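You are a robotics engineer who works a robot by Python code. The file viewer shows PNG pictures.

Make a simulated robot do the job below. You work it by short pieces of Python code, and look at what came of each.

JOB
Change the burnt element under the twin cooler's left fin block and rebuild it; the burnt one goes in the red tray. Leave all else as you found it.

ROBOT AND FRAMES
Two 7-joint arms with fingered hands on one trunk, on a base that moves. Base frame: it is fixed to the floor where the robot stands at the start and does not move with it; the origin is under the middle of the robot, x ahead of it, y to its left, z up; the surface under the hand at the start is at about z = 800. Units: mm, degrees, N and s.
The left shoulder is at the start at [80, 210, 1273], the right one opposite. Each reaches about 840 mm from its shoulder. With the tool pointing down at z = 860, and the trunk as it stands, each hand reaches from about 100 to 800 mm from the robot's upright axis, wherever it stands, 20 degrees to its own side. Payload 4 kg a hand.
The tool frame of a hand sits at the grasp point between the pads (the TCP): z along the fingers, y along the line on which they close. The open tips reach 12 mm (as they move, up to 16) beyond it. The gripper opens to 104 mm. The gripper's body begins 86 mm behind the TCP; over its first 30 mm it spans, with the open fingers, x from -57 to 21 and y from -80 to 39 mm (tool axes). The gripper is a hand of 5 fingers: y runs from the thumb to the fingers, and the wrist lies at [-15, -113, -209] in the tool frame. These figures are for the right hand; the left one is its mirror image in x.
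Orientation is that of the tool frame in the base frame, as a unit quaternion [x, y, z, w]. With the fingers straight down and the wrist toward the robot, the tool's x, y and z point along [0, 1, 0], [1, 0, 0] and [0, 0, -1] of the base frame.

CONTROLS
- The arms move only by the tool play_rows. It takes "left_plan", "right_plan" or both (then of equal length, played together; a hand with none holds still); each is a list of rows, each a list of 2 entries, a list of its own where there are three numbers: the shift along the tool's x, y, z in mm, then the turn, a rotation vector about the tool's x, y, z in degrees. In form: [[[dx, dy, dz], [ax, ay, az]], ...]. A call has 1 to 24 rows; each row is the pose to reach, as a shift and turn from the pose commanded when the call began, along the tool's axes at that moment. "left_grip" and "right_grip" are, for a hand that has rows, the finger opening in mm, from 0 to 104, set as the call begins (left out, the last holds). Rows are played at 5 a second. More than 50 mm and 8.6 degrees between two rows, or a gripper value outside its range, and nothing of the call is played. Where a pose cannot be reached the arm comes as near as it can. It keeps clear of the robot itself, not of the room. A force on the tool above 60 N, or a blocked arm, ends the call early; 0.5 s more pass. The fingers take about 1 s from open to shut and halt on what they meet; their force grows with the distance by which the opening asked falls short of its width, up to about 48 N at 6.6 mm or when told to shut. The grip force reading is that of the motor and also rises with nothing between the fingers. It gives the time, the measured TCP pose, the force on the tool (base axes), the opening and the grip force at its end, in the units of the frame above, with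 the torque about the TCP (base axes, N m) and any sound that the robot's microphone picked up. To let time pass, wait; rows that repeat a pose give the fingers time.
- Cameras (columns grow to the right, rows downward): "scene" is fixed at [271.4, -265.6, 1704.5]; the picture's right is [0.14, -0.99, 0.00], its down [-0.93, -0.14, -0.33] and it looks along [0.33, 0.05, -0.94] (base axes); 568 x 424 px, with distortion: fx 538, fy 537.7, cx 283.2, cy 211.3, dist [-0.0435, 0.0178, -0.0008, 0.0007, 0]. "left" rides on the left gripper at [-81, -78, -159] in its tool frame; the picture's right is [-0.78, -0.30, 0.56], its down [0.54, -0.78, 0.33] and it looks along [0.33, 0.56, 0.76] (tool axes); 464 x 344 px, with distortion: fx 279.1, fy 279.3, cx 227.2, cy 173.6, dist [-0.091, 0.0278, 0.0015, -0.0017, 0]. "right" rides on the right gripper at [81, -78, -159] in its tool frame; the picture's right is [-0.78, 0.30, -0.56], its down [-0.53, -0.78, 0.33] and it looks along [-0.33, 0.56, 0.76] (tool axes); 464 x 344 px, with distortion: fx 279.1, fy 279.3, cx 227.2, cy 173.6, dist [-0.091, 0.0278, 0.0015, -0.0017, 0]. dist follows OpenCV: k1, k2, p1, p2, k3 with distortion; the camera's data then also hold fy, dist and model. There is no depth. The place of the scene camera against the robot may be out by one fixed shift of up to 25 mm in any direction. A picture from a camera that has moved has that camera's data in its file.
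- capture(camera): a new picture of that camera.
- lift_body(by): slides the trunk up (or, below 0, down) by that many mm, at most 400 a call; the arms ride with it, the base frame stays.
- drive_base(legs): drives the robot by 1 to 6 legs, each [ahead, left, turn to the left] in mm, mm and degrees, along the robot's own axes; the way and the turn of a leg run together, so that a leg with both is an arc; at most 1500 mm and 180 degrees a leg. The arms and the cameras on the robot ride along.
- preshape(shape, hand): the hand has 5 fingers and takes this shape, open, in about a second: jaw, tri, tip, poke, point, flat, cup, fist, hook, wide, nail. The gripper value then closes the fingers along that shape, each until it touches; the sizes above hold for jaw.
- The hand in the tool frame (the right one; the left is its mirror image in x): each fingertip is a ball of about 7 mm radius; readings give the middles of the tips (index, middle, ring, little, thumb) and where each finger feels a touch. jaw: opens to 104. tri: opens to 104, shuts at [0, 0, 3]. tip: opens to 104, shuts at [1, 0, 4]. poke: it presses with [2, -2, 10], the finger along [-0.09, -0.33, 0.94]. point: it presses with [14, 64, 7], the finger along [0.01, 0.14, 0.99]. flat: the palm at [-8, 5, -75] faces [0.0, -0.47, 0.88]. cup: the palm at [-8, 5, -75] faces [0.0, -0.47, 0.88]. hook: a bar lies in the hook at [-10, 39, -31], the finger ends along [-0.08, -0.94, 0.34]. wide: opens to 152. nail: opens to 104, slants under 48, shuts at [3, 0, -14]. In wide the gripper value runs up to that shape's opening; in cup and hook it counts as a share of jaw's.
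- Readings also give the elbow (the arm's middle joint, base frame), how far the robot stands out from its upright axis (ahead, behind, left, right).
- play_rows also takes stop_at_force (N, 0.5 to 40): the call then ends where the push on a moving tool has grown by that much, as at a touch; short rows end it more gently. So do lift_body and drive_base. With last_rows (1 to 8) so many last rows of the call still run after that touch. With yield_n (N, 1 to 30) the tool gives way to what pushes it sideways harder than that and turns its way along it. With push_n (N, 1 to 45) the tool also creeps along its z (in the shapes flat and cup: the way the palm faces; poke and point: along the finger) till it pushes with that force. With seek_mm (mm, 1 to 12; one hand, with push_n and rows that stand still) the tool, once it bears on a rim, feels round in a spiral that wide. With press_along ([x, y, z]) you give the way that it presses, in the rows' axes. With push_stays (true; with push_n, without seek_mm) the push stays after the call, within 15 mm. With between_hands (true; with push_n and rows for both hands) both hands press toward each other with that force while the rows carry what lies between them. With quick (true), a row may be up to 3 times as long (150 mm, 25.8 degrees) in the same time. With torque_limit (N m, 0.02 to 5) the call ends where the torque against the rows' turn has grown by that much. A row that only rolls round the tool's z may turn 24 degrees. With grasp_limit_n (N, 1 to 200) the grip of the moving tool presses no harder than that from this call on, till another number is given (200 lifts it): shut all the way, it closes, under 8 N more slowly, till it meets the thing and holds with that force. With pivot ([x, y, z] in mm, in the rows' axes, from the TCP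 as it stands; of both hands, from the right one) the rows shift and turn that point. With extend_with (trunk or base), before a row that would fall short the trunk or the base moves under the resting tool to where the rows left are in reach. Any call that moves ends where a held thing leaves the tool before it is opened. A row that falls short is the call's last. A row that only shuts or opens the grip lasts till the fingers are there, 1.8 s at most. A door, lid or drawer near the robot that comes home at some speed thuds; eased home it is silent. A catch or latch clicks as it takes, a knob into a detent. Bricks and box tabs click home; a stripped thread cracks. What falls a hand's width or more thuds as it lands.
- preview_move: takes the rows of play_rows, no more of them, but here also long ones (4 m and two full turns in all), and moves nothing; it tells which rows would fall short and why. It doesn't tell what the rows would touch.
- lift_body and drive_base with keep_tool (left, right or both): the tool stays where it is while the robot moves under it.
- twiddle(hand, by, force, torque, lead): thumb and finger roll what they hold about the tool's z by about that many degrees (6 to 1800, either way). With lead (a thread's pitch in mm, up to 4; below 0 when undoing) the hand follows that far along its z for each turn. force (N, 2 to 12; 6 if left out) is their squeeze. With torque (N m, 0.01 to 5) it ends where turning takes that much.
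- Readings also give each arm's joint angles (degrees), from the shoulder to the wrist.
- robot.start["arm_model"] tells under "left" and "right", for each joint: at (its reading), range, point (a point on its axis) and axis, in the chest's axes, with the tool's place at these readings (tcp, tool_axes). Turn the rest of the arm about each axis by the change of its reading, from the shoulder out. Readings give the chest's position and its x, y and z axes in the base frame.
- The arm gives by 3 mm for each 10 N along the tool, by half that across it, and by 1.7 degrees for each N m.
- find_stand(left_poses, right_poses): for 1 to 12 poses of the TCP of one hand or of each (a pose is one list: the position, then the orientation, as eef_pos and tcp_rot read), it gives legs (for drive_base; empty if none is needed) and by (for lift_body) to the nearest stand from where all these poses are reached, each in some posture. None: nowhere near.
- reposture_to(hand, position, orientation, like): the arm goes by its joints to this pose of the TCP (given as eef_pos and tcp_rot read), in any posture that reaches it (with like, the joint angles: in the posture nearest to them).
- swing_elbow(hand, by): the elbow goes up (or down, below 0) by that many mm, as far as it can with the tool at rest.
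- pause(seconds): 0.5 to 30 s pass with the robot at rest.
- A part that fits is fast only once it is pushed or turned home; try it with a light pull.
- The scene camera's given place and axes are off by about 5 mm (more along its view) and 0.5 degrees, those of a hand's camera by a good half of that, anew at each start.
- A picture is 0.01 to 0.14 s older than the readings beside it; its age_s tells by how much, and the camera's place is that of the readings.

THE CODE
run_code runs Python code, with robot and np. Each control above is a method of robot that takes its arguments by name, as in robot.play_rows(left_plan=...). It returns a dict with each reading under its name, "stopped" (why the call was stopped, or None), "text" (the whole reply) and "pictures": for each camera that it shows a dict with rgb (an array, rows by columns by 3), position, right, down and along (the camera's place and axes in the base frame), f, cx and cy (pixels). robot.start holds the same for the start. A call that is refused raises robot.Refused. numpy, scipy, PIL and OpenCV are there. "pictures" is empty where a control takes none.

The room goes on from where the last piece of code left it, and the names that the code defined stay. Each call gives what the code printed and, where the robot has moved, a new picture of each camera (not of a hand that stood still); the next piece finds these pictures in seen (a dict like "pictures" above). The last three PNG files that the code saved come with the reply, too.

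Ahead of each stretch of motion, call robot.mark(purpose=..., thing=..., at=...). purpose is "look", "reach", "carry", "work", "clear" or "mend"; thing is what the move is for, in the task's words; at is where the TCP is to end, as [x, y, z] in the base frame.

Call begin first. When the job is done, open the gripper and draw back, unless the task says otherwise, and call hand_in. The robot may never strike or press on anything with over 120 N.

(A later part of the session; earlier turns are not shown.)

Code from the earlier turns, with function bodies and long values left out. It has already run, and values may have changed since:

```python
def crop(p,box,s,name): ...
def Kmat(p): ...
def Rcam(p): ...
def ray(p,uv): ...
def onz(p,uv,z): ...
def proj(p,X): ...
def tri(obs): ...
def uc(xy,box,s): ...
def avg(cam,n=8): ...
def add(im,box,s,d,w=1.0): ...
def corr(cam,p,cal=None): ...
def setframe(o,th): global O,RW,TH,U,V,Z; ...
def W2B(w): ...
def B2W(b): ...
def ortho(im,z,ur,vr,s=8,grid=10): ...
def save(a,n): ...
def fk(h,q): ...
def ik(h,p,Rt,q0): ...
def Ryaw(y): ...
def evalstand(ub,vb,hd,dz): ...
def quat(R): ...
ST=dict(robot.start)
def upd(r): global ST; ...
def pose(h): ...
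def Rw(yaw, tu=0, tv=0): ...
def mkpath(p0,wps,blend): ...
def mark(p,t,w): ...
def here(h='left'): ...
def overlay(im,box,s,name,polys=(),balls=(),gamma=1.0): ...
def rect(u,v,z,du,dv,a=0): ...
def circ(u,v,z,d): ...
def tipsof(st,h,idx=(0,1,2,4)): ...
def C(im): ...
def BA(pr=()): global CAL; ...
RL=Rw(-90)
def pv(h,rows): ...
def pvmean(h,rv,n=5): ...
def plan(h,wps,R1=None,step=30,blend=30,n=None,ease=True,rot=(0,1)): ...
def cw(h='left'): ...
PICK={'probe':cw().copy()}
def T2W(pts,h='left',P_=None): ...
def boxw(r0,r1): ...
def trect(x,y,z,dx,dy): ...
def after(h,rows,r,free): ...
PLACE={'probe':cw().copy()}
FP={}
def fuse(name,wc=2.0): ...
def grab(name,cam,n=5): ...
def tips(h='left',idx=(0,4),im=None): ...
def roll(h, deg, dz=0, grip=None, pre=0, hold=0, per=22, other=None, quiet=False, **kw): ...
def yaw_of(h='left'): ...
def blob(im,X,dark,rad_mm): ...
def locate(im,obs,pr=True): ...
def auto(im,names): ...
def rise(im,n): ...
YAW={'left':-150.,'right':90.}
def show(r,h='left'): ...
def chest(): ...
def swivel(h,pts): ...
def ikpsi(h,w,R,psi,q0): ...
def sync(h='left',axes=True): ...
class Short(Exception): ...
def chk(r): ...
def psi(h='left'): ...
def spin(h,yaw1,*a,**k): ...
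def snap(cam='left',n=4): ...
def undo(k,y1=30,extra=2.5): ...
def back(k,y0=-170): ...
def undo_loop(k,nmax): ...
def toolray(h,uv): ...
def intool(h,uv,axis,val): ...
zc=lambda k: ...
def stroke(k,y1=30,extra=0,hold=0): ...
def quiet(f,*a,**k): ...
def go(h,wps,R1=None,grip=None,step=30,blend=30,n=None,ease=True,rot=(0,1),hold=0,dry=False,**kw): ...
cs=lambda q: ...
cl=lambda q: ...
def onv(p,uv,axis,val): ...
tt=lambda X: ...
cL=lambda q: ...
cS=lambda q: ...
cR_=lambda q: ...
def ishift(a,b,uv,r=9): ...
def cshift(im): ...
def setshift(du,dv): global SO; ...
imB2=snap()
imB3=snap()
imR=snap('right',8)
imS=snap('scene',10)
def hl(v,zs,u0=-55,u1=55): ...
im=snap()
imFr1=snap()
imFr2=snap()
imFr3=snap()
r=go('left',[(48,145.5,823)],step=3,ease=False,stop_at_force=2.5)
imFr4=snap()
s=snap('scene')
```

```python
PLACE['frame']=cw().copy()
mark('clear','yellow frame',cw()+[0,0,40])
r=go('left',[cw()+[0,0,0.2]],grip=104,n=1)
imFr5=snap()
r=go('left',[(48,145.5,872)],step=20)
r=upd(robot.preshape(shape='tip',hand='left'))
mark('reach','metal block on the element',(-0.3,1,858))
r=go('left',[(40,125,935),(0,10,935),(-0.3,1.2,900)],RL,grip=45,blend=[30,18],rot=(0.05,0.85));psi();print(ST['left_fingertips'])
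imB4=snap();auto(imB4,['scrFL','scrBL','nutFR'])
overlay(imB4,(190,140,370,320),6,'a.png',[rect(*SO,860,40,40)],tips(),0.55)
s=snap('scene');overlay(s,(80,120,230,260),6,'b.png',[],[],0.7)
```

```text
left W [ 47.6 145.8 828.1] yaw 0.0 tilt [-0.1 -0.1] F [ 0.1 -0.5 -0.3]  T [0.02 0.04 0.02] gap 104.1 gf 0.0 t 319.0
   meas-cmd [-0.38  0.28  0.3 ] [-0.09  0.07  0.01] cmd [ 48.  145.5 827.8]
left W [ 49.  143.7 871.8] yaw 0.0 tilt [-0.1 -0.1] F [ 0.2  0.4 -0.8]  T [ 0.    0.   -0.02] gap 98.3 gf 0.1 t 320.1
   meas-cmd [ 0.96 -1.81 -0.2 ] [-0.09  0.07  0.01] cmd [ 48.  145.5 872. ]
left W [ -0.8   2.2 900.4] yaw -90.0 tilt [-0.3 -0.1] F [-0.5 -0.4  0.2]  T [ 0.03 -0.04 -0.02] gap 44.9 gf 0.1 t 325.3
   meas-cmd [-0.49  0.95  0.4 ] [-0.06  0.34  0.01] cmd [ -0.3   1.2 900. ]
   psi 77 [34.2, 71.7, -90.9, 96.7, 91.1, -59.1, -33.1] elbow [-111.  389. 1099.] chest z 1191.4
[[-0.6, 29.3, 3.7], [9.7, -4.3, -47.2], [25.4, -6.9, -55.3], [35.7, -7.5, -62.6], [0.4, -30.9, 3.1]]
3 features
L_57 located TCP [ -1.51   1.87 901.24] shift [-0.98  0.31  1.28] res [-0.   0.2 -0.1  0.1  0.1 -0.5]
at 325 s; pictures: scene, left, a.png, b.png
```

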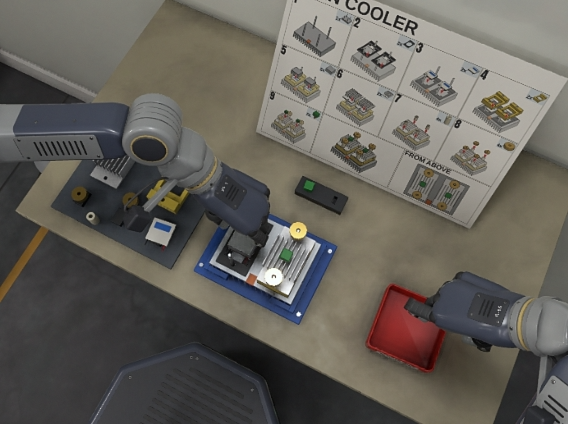

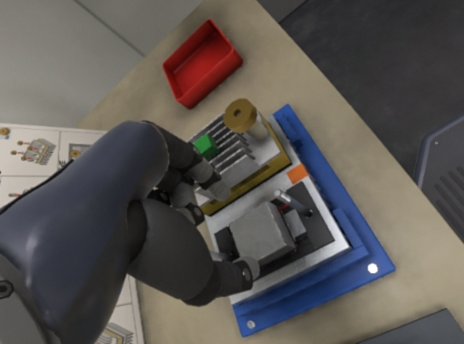

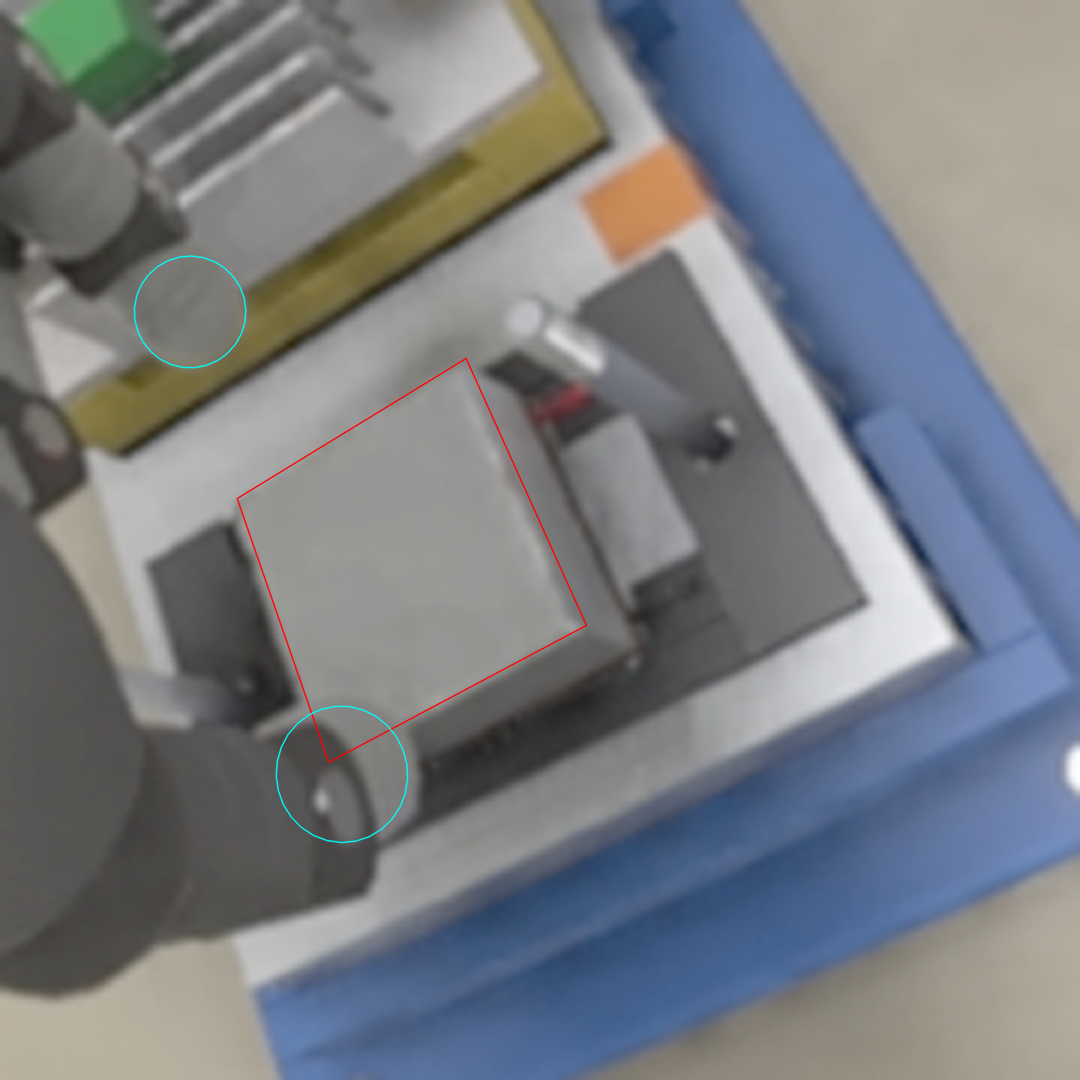

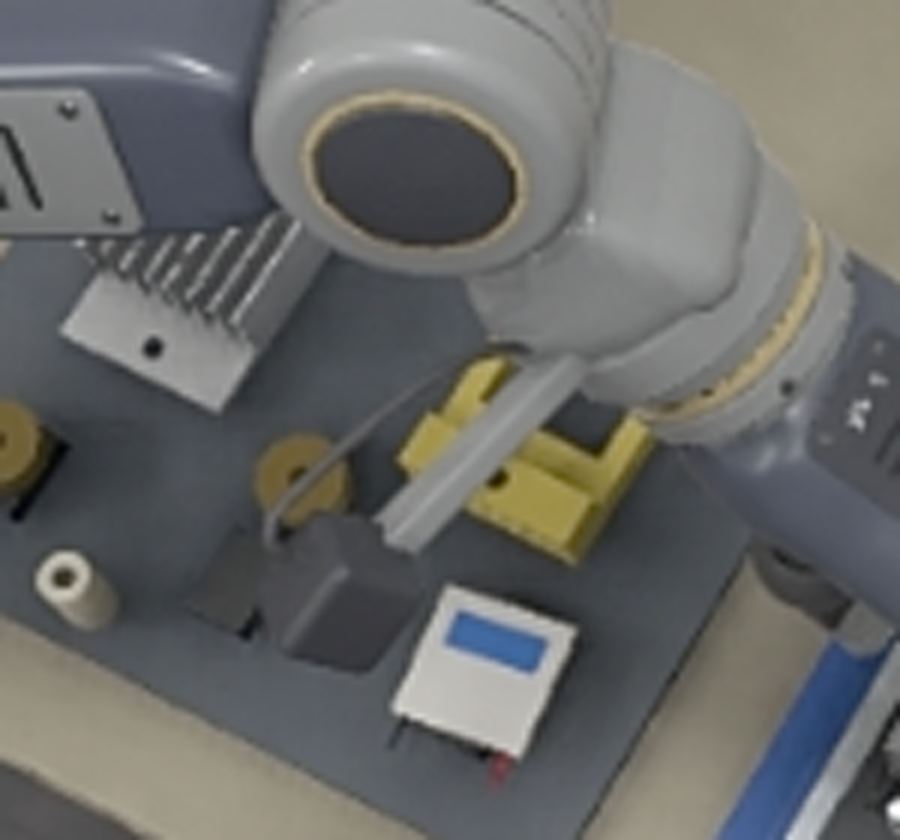

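```python
r=go('left',[(0.6,1.0,893),(0.6,1.0,857.5)],RL,step=4,ease=False,blend=2,stop_at_force=2)
assert r['stopped'] is None
r=go('left',[(0.6,0.2,857.5)],grip=0,n=1,hold=2,grasp_limit_n=9);print(ST['left_fingertips'])
PICK['blk']=cw().copy();imB2=snap();auto(imB2,['scrFL','scrBL','nutFR'])
mark('carry','metal block to the mat',(-55,220,832))
r=go('left',[(0.6,0.2,880)],step=5,ease=False,stop_at_force=4,hold=1);print(ST['left_fingertips'])
imB3=snap()
save(np.hstack([overlay(k,(175,150,325,300),5,None,[],[],0.6) for k in(imB2,imB3)]),'a.png')
```

```text
left W [  2.1   0.2 859.4] yaw -90.0 tilt [-0.2 -0. ] F [0.1 0.7 0.4]  T [-0.02 -0.01  0.  ] gap 44.8 gf 0.1 t 328.3
   | left_touch: [-, -, -, [38.9, 1.4, -42.3], -]
   | stopped in row 11 (left hand): the force on the tool changed by as much as was asked; the commanded pose now lies on the row's line, as far along as the tool got
   meas-cmd [ 1.49 -0.83 -0.  ] [-0.04  0.23  0.01] cmd [  0.6   1.  859.4]
Traceback (most recent call last):
  File "code84", line 3, in <module>
    assert r['stopped'] is None
           ^^^^^^^^^^^^^^^^^^^^
AssertionError
at 328 s; pictures: scene, left
```

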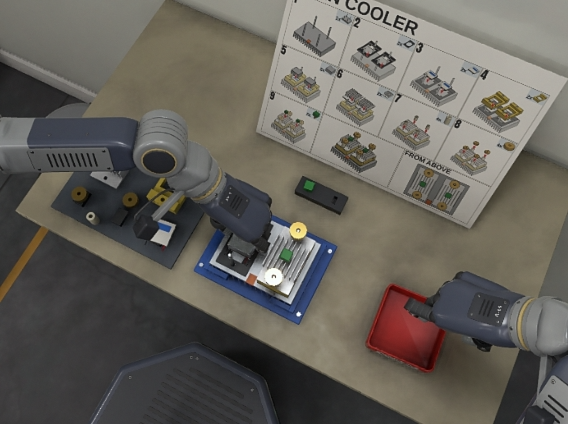

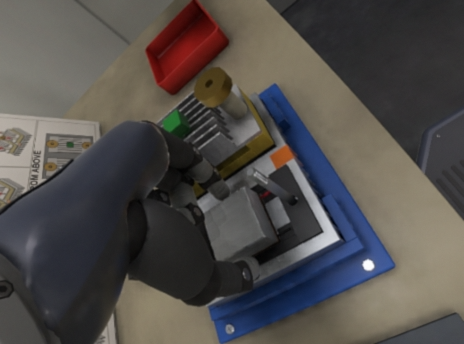

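```python
r=go('left',[(0.2,0.3,859.4)],grip=0,n=1,hold=2,grasp_limit_n=9);print(ST['left_fingertips'])
PICK['blk']=cw().copy();imB2=snap();auto(imB2,['scrFL','scrBL','nutFR'])
mark('carry','metal block to the mat',(-55,220,834))
r=go('left',[(0.2,0.3,872)],step=4,ease=False,stop_at_force=4,hold=1);print(ST['left_fingertips'])
imB3=snap()
save(np.hstack([overlay(k,(175,150,325,300),5,None,[],[],0.6) for k in(imB2,imB3)]),'a.png')
```

```text
left W [  2.3   0.5 859. ] yaw -90.0 tilt [-0.2 -0. ] F [ 0.6  1.  -0.4] Fm [-0.1 -0.3  0.3] T [ 0.03 -0.02  0.03] gap 35.6 gf 9.2 t 329.6
   | left_touch: [[-0.6, 19.8, 4.0], -, -, -, [-0.2, -20.5, 2.9]]
   meas-cmd [ 2.11  0.16 -0.4 ] [-0.04  0.23  0.01] cmd [  0.2   0.3 859.4]
[[-1.4, 23.5, 4.2], [9.2, -3.9, -52.9], [24.7, -6.9, -60.6], [36.0, -7.3, -67.1], [0.2, -25.6, 2.5]]
3 features
L_59 located TCP [  0.53   1.11 861.17] shift [-0.34  0.6   1.68] res [-0.1  0.2 -0.1  0.2  0.1 -0.4]
left W [ -0.4  -1.3 871.5] yaw -90.0 tilt [-0.1  0.1] F [-0.2  0.3 -1.3]  T [ 0.01 -0.02 -0.01] gap 35.3 gf 9.1 t 330.8
   | left_touch: [[-0.4, 20.1, 3.8], -, -, -, [-0.5, -20.4, 3.1]]
   meas-cmd [-0.57 -1.59 -0.5 ] [0.09 0.13 0.01] cmd [  0.2   0.3 872. ]
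[[-0.5, 23.3, 3.4], [9.0, -3.6, -57.5], [25.4, -5.1, -65.0], [37.4, -5.0, -69.5], [0.2, -25.6, 2.5]]
at 331 s; pictures: scene, left, a.png
```

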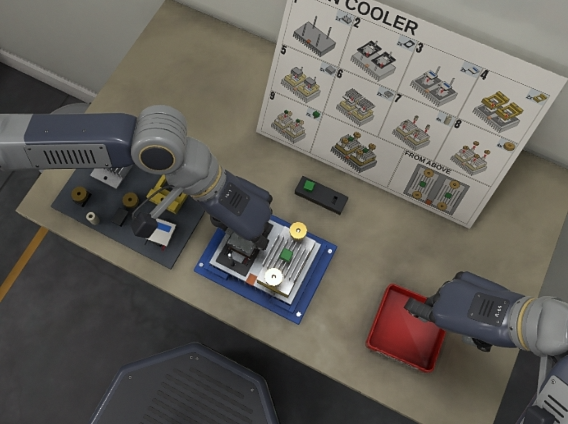

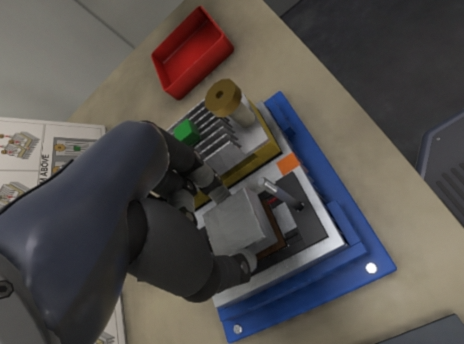

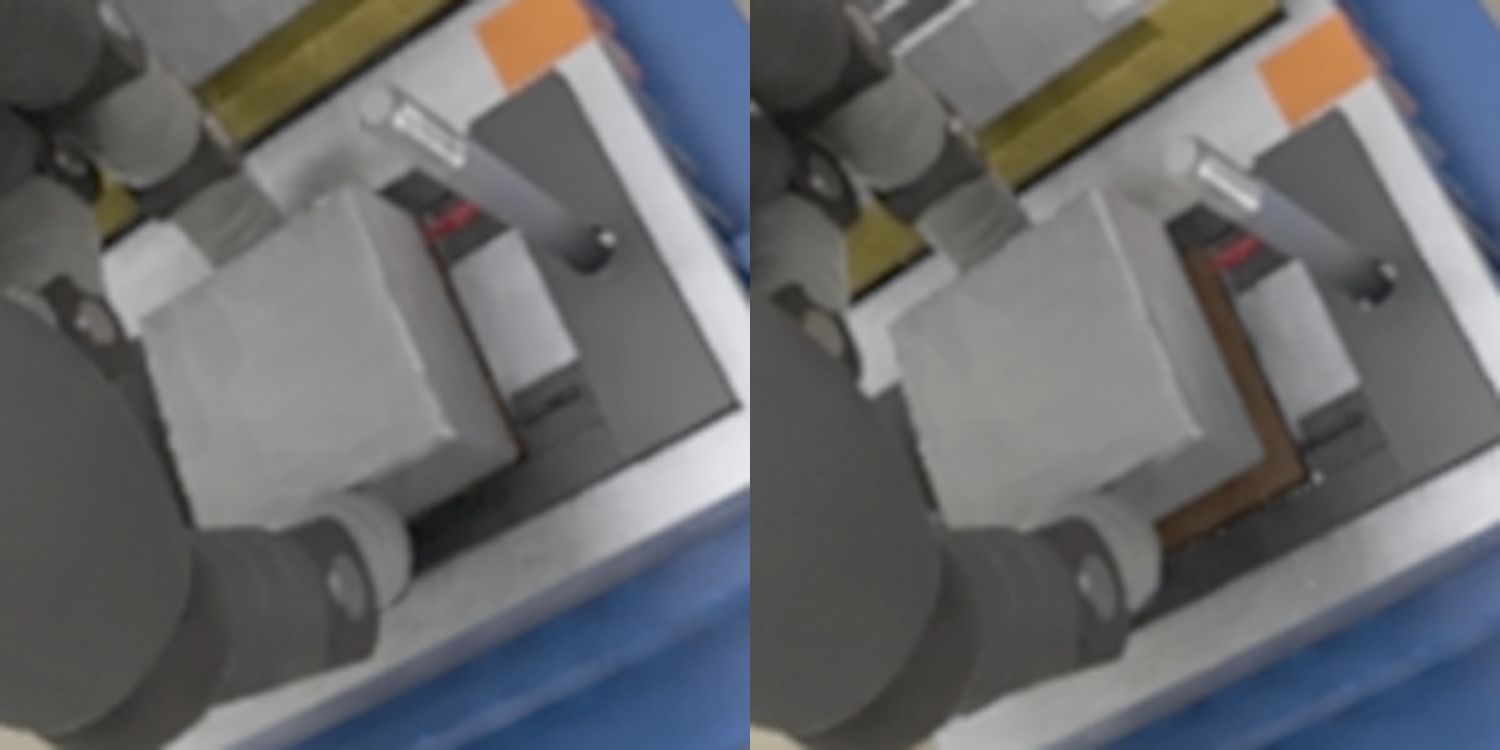

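```python
r=go('left',[(0.2,0.3,905),(-52,205,895),(-55,220,843)],RL,blend=[16,35],step=26);psi()
r=go('left',[(-55,220,828)],step=3,ease=False,stop_at_force=2.5)
imB5=snap();s=snap('scene',10);SC4=s
overlay(imB5,(160,110,360,330),4,'a.png',[],[],0.6)
save(ortho(s,841,(-60,60),(-55,40),9),'b.png')
```

```text
left W [-53.9 221.5 844.2] yaw -90.0 tilt [-0.2 -0. ] F [ 0.8 -0.7 -1.3]  T [ 0.02 -0.    0.02] gap 33.6 gf 9.3 t 334.2
   | left_touch: [[-0.2, 18.9, 3.8], -, -, -, [1.3, -21.2, 2.9]]
   meas-cmd [1.08 1.48 1.2 ] [-0.04  0.23  0.01] cmd [-55. 220. 843.]
   psi 76 [78.7, 65.2, -101.1, 101.8, 98.5, -70.5, -71.3] elbow [-300.  487. 1070.] chest z 1192.5
left W [-55.5 221.6 836.1] yaw -90.0 tilt [-0.1  0.1] F [0.3 0.4 0.9]  T [ 0.    0.   -0.01] gap 33.4 gf 8.9 t 335.8
   | left_touch: [[-0.1, 18.5, 4.9], -, -, -, [1.3, -20.7, 2.6]]
   | stopped in row 5 (left hand): the force on the tool changed by as much as was asked; the commanded pose now lies on the row's line, as far along as the tool got
   meas-cmd [-0.53  1.57 -0.  ] [0.09 0.13 0.01] cmd [-55.  220.  836.1]
at 336 s; pictures: scene, left, a.png, b.png
```

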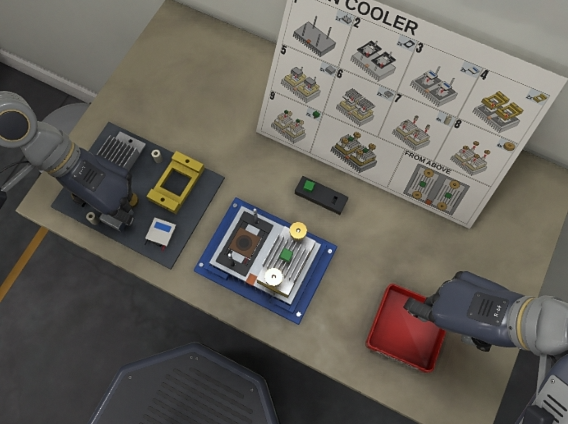

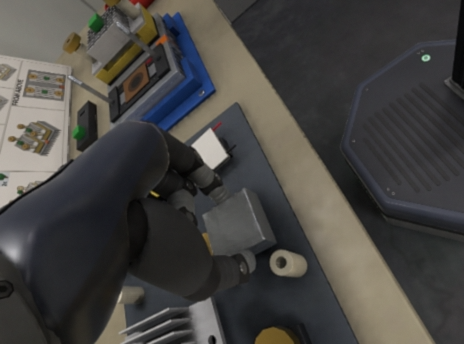

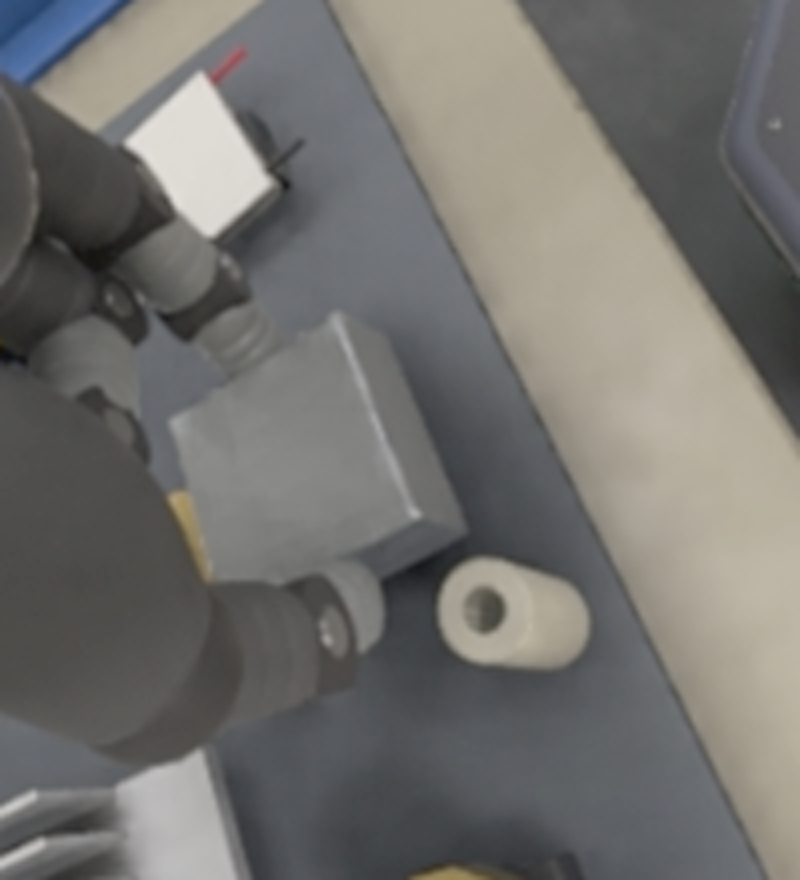

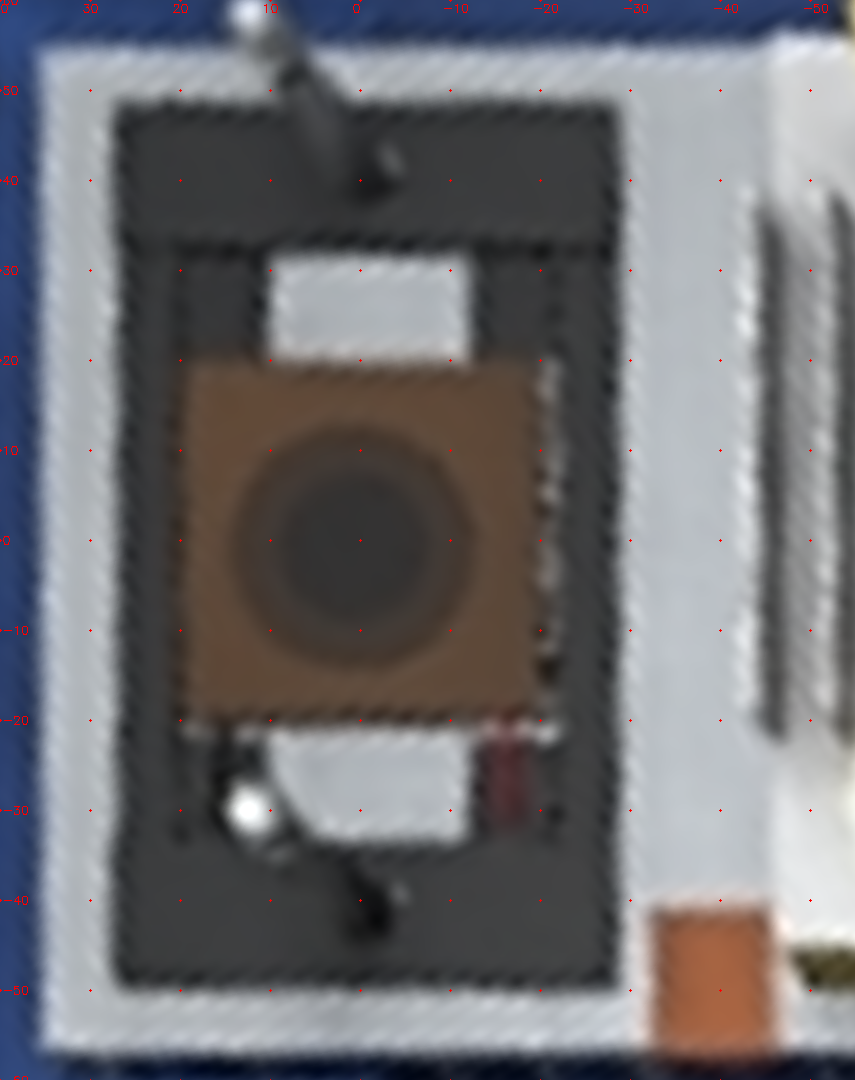

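```python
r=go('left',[(-55,220,835.6)],n=1)
PLACE['blk']=cw().copy()
mark('clear','metal block',cw()+[0,0,50])
r=go('left',[cw()+[0,0,0.2]],grip=47,n=1)
imB6=snap()
r=go('left',[(-55,220,890)],step=20)
imB7=snap()
pT,RT=FP[imR];tt=lambda X:(RT.T@(X-pT)).round(1)
cr=lambda q:(C(imR),uc(q,(160,100),5));cS=lambda q:(C(imS),uc(q,(385,255),9))
for k,ob in {'thumb IP screw':[cr((228,997)),cS((878,848))],'idx DIP screw':[cr((455,287)),cS((252,538))],'idx PIP screw':[cr((567,150)),cS((222,492))]}.items():
    X,e=tri(ob);print(k,tt(X),e)
print('thenar outline on x=0',[intool('right',uc(q,(160,100),5),0,0).round(0) for q in((455,880),(475,760),(540,640),(640,545),(560,1095),(350,1120),(300,935),(440,890))])
overlay(imB7,(130,0,380,320),3.5,'a.png',[],[],0.6)
```

```text
left W [-55.3 221.3 835.9] yaw -89.9 tilt [-0.2 -0.2] F [0.1 0.3 1. ]  T [0.01 0.   0.02] gap 33.9 gf 9.0 t 336.3
   | left_touch: [[-0.1, 19.6, 4.3], -, -, -, [0.6, -20.7, 2.4]]
   meas-cmd [-0.34  1.32  0.3 ] [-0.15  0.21  0.12] cmd [-55.  220.  835.6]
left W [-55.8 220.7 833. ] yaw -90.0 tilt [-0.2 -0.2] F [-0.2  0.3 -0.3]  T [-0.03 -0.03 -0.03] gap 46.5 gf 0.2 t 337.8
   meas-cmd [-0.78  0.75 -2.8 ] [-0.15  0.21  0.01] cmd [-55.  220.  835.8]
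left W [-57.  220.5 889.2] yaw -90.0 tilt [-0.2 -0. ] F [0.5 0.9 0.9]  T [-0.    0.01  0.02] gap 46.6 gf 0.0 t 339.0
   meas-cmd [-1.95  0.46 -0.8 ] [-0.04  0.23  0.01] cmd [-55. 220. 890.]
thumb IP screw [  6.9 -52.5 -22.3] [array([-0.54, -0.68]), array([ 0.29, -0.18])]
idx DIP screw [  6.7  46.2 -20.4] [array([-0.02, -0.02]), array([ 0.01, -0.01])]
idx PIP screw [  9.1  56.4 -44.2] [array([0.82, 0.62]), array([-0.35,  0.4 ])]
thenar outline on x=0 [array([  0., -39., -47.]), array([  0., -26., -45.]), array([  0., -13., -50.]), array([  0.,  -5., -63.]), array([  0., -57., -68.]), array([  0., -61., -40.]), array([  0., -44., -21.]), array([  0., -40., -45.])]
at 339 s; pictures: scene, left, a.png
```

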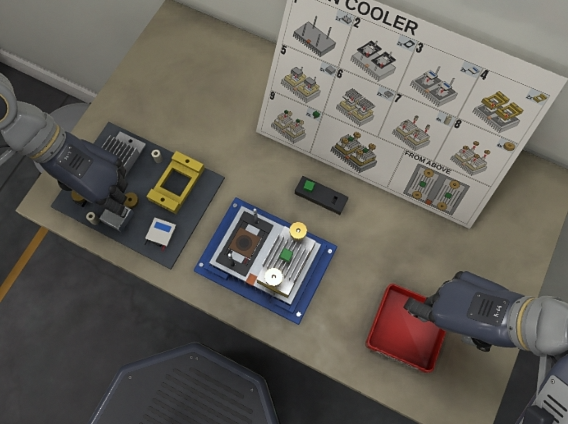

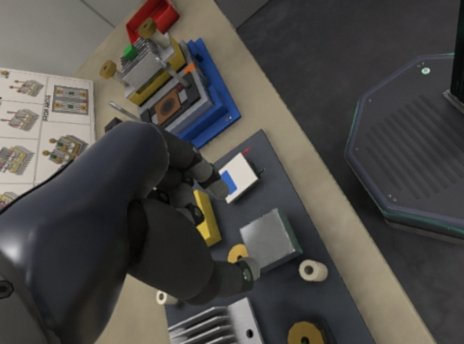

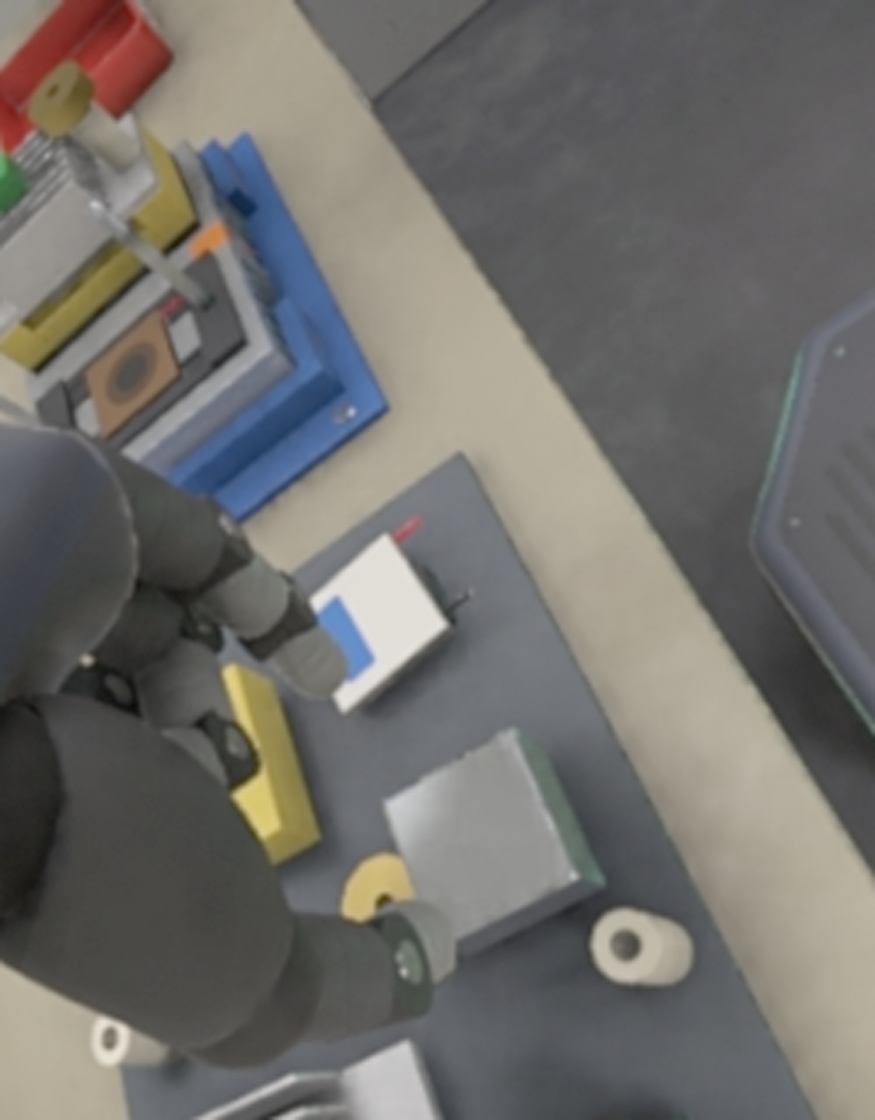

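```python
psi('right')
def scan(h,ws,yw,tu,pss=(40,60,80,100,120)):
    q0=np.array(ST[h+'_joint angles']);y0=YAW[h];w0=cw(h)
    for ps in pss:
        q=q0;o=[]
        for f in np.linspace(0,1,5): q=ikpsi(h,w0+(np.array(ws[0])-w0)*f,Rw(y0+(yw-y0)*f,tu*f),ps,q)[0]
        for w in ws:
            q,e,m,j,el=ikpsi(h,w,Rw(yw,tu),ps,q);o.append('%d(%d)%s'%(m,j,'' if e<1 else ' X'))
        print(h,yw,tu,'psi',ps,o,q.round(0),el.round(0))
YAW['right']=90.
scan('right',[(0,10,905),(0,10,831)],0,-10)
scan('right',[(0,-10,905),(0,-10,831)],180,10)
scan('left',[(0,-10,905),(0,-10,831)],0,10)
scan('left',[(0,10,905),(0,10,831)],-180,-10)
```

```text
psi 41 [67.4, 55.4, -52.1, 88.1, 89.4, -114.4, -73.3] elbow [-253. -435. 1012.] chest z 1192.8
right 0 -10 psi 40 ['1(6)', '13(6)'] [   8.   36.  -78.   99.   -2. -102.   65.] [-162. -251.  949.]
right 0 -10 psi 60 ['4(6)', '14(6)'] [  10.   52.  -92.   99.   14. -100.   81.] [-103. -267. 1007.]
right 0 -10 psi 80 ['12(6)', '20(6)'] [   7.   67. -104.   99.   29.  -95.   95.] [ -59. -262. 1078.]
right 0 -10 psi 100 ['23(6)', '28(6)'] [   2.   81. -116.   99.   42.  -86.  107.] [ -35. -235. 1154.]
right 0 -10 psi 120 ['20(2)', '18(3)'] [  -6.   94. -128.   99.   53.  -75.  118.] [ -34. -191. 1225.]
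right 180 10 psi 40 ['-8(6)', '-1(6)'] [   2.   51.  -51.   59.   71. -116. -134.] [-106. -232.  996.]
right 180 10 psi 60 ['2(6)', '8(6)'] [   8.   60.  -72.   59.   89. -107. -132.] [ -80. -262. 1038.]
right 180 10 psi 80 ['12(6)', '18(6)'] [  10.   70.  -90.   59.  107.  -97. -133.] [ -58. -274. 1089.]
right 180 10 psi 100 ['22(6)', '26(6)'] [   8.   79. -107.   59.  124.  -88. -138.] [ -41. -267. 1143.]
right 180 10 psi 120 ['18(5)', '21(5)'] [   4.   88. -124.   59.  142.  -81. -144.] [ -33. -243. 1195.]
left 0 10 psi 40 ['1(6)', '13(6)'] [   6.   37.  -77.   98.   -2. -102.   65.] [-163.  251.  950.]
left 0 10 psi 60 ['4(6)', '14(6)'] [   8.   52.  -92.   98.   14. -100.   81.] [-105.  267. 1007.]
left 0 10 psi 80 ['12(6)', '20(6)'] [   6.   67. -104.   98.   29.  -95.   95.] [ -61.  262. 1078.]
left 0 10 psi 100 ['23(6)', '29(6)'] [   1.   81. -115.   98.   42.  -86.  107.] [ -38.  236. 1154.]
left 0 10 psi 120 ['20(2)', '18(3)'] [  -7.   94. -128.   98.   54.  -75.  117.] [ -36.  192. 1225.]
left -180 -10 psi 40 ['-7(6)', '-1(6)'] [   1.   52.  -51.   57.   71. -116. -134.] [-107.  232.  998.]
left -180 -10 psi 60 ['2(6)', '8(6)'] [   6.   60.  -72.   57.   89. -107. -132.] [ -81.  261. 1039.]
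left -180 -10 psi 80 ['12(6)', '17(6)'] [   8.   70.  -90.   58.  107.  -97. -134.] [ -59.  273. 1089.]
left -180 -10 psi 100 ['21(6)', '26(6)'] [   7.   79. -107.   58.  124.  -88. -138.] [ -43.  266. 1143.]
left -180 -10 psi 120 ['18(5)', '21(5)'] [   2.   88. -124.   58.  142.  -81. -144.] [ -36.  243. 1193.]
at 339 s; pictures: none, as the robot has not moved
```

```python
RE=Rw(0,-10)
mark('reach','burnt element',(-0.3,10.5,831))
r=go('right',[(-3,-40,945),(-0.3,10.5,905)],RE,grip=42,blend=35,rot=(0,0.92),n=21);psi('right');print(ST['right_fingertips'])
imE0=snap('right',6);imE0l=snap('left',6)
CO=lambda z=841:[rect(SO[0]+0.3,SO[1]+0.2,z,40,40),circ(SO[0]-41,SO[1],900.5,5),circ(SO[0]+41.1,SO[1]+.3,900.5,5),circ(SO[0]-41,SO[1],840.7,5),circ(SO[0]+41.1,SO[1]+.3,840.7,5)]
overlay(imE0,(90,110,330,344),5,'a.png',CO(),tips('right'),0.6)
overlay(imE0l,(100,0,260,150),7,'b.png',CO(),tips('right',im=imE0),0.6)
```

```text
right W [ -0.5  10.6 905.1] yaw 0.4 tilt [ -0.4 -10.1] F [0.7 0.7 0.4]  T [-0.01 -0.01  0.  ] gap 42.2 gf 0.1 t 344.3
   meas-cmd [-0.18  0.1   0.1 ] [-0.11  0.51  0.39] cmd [ -0.3  10.5 905. ]
   psi 51 [5.1, 51.0, -75.8, 105.4, 12.8, -113.1, 69.5] elbow [-105. -246. 1000.] chest z 1192.5
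[[1.1, 27.8, -14.0], [-8.9, -4.5, -47.1], [-24.6, -7.2, -54.8], [-36.0, -8.0, -62.2], [1.3, -29.0, -14.7]]
at 344 s; pictures: scene, right, a.png, b.png
```

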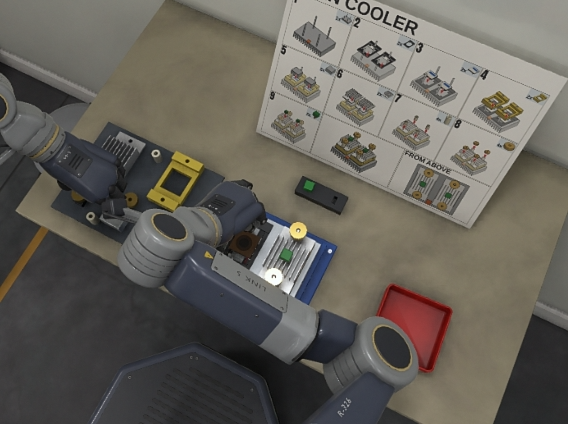

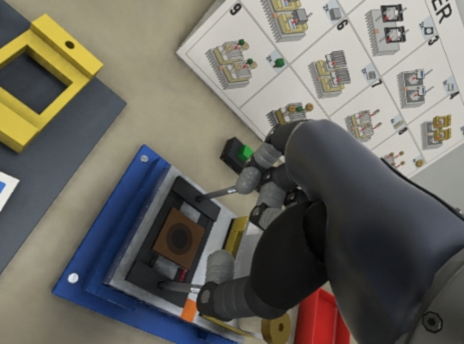

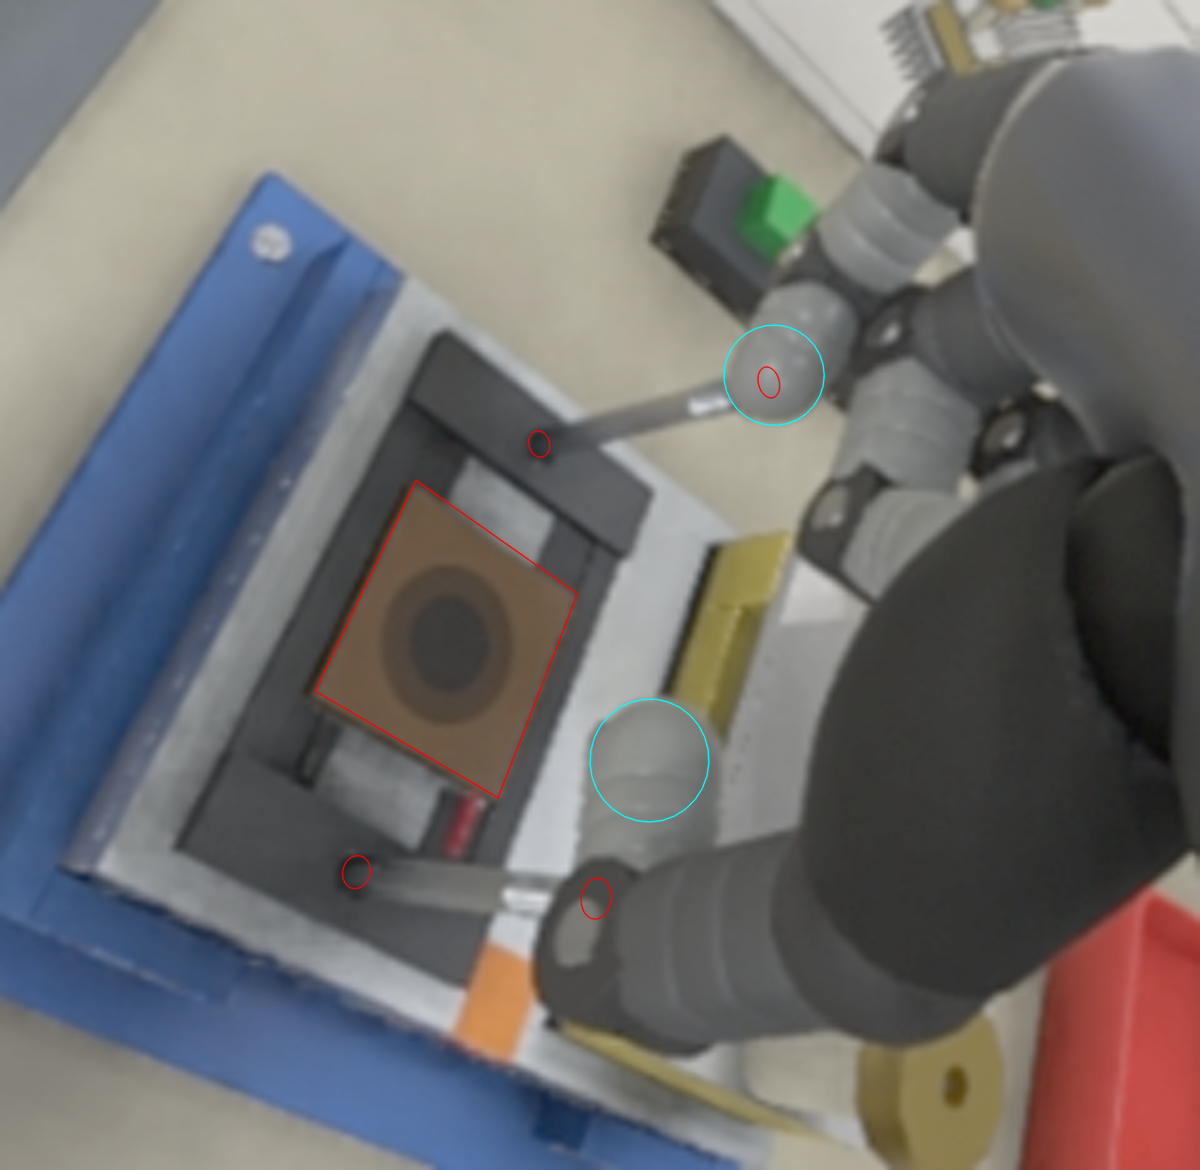

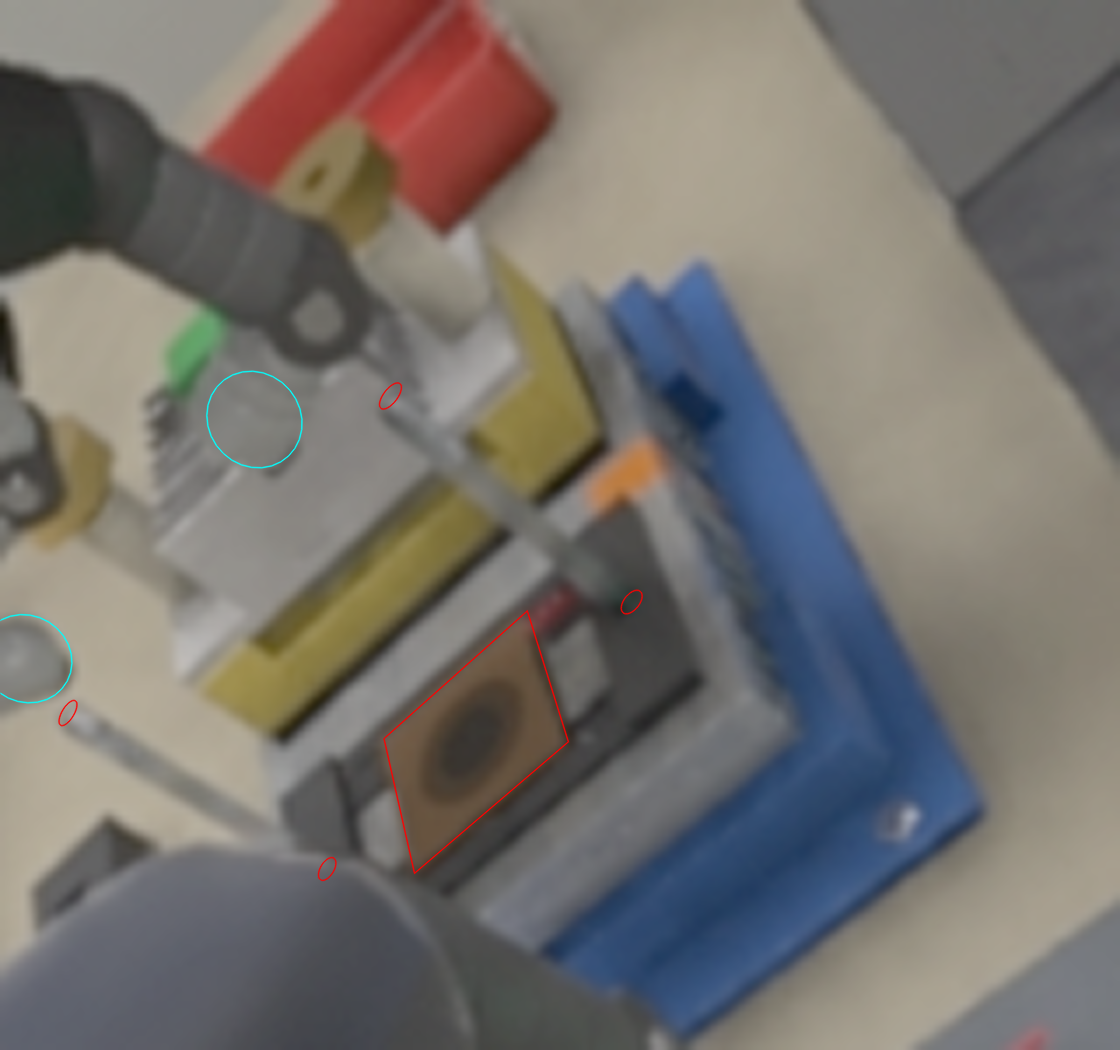

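```python
r=go('right',[(0.2,10.5,900),(0.2,10.5,828)],RE,step=4,ease=False,blend=2,stop_at_force=2);print(ST['right_fingertips'])
imE1=snap('right',6);imE1l=snap('left',6)
overlay(imE1,(160,130,310,330),6,'a.png',CO()[:1],tips('right'),0.55)
overlay(imE1l,(130,30,230,140),10,'b.png',[],[],0.55)
```

```text
right W [  1.9  10.4 873.5] yaw 0.2 tilt [-0.2 -9.9] F [-0.4  0.1  0.6]  T [ 0.03 -0.01  0.03] gap 42.2 gf 0.1 t 346.9
   | right_touch: [-, [-14.9, 37.0, -23.0], -, -, -]
   | stopped in row 10 (right hand): the force on the tool changed by as much as was asked; the commanded pose now lies on the row's line, as far along as the tool got
   meas-cmd [ 1.69 -0.05 -0.  ] [0.01 0.27 0.25] cmd [  0.2  10.5 873.5]
[[1.1, 27.8, -14.0], [-8.9, -4.5, -47.1], [-24.6, -7.2, -54.8], [-36.0, -8.0, -62.2], [1.3, -29.0, -14.7]]
at 347 s; pictures: scene, right, a.png, b.png
```

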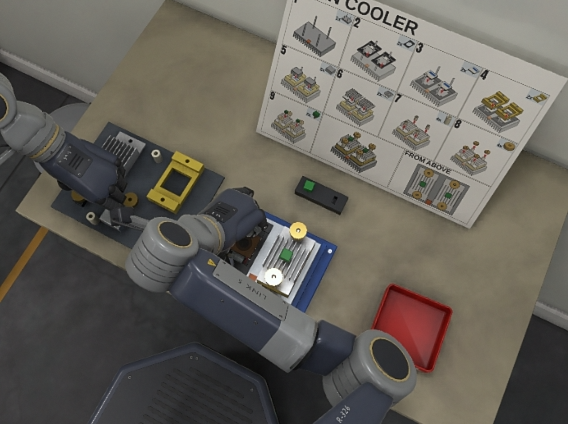

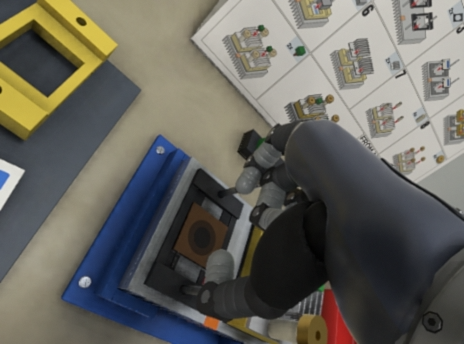

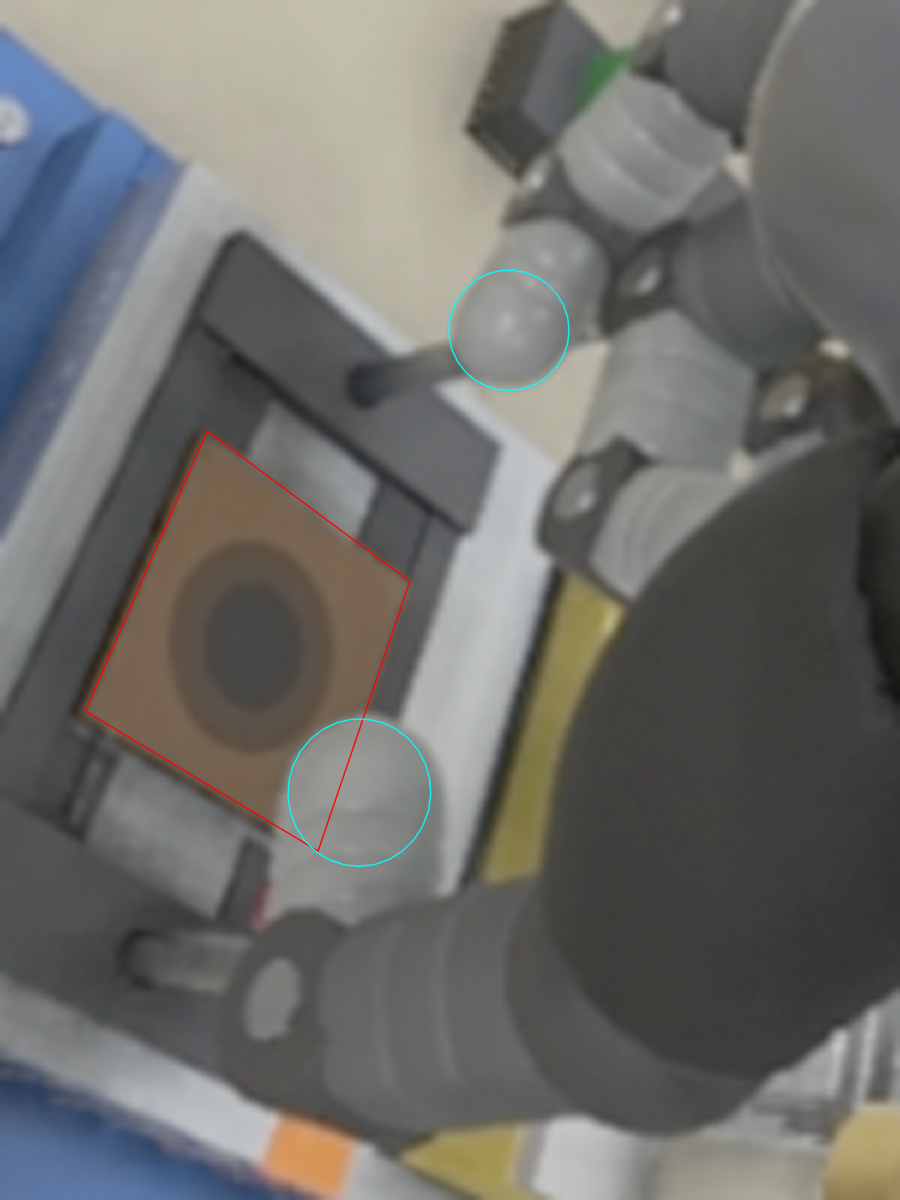

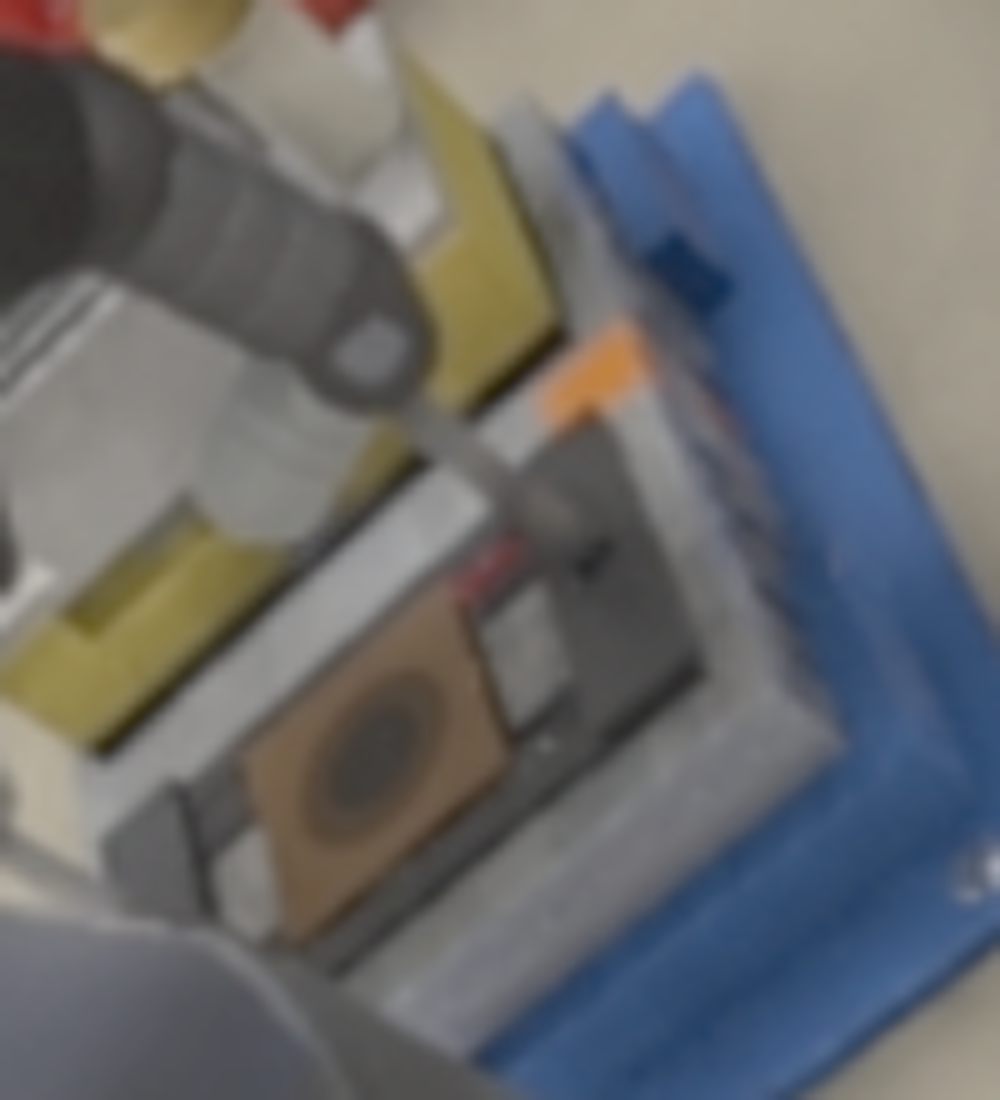

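```python
import inspect
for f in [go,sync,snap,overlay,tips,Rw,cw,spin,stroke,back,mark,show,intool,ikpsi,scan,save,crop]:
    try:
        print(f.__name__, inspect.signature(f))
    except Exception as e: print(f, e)
kL=snap('left','L90'); kR=snap('right','R90'); kS=snap('scene','S90')
print(kL,kR,kS)
print(type(ST), ST.keys() if hasattr(ST,'keys') else None)
```

```text
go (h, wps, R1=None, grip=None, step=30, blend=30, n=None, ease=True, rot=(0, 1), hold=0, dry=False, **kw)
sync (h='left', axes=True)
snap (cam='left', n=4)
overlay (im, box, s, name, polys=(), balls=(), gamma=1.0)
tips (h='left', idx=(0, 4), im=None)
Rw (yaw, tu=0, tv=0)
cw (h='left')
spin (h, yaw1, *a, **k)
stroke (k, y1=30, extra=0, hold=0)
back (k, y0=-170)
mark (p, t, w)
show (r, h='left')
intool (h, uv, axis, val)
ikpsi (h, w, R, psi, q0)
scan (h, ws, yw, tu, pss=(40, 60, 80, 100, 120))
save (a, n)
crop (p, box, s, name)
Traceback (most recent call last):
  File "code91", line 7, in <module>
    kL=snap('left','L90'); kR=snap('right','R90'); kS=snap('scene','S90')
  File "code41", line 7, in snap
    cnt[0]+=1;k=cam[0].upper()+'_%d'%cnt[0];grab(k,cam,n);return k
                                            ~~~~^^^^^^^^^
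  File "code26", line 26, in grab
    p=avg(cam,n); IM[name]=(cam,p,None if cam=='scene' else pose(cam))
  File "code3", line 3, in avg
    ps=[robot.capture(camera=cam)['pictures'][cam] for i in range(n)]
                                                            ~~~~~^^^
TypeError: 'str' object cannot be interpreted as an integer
at 347 s; pictures: none, as the robot has not moved
```

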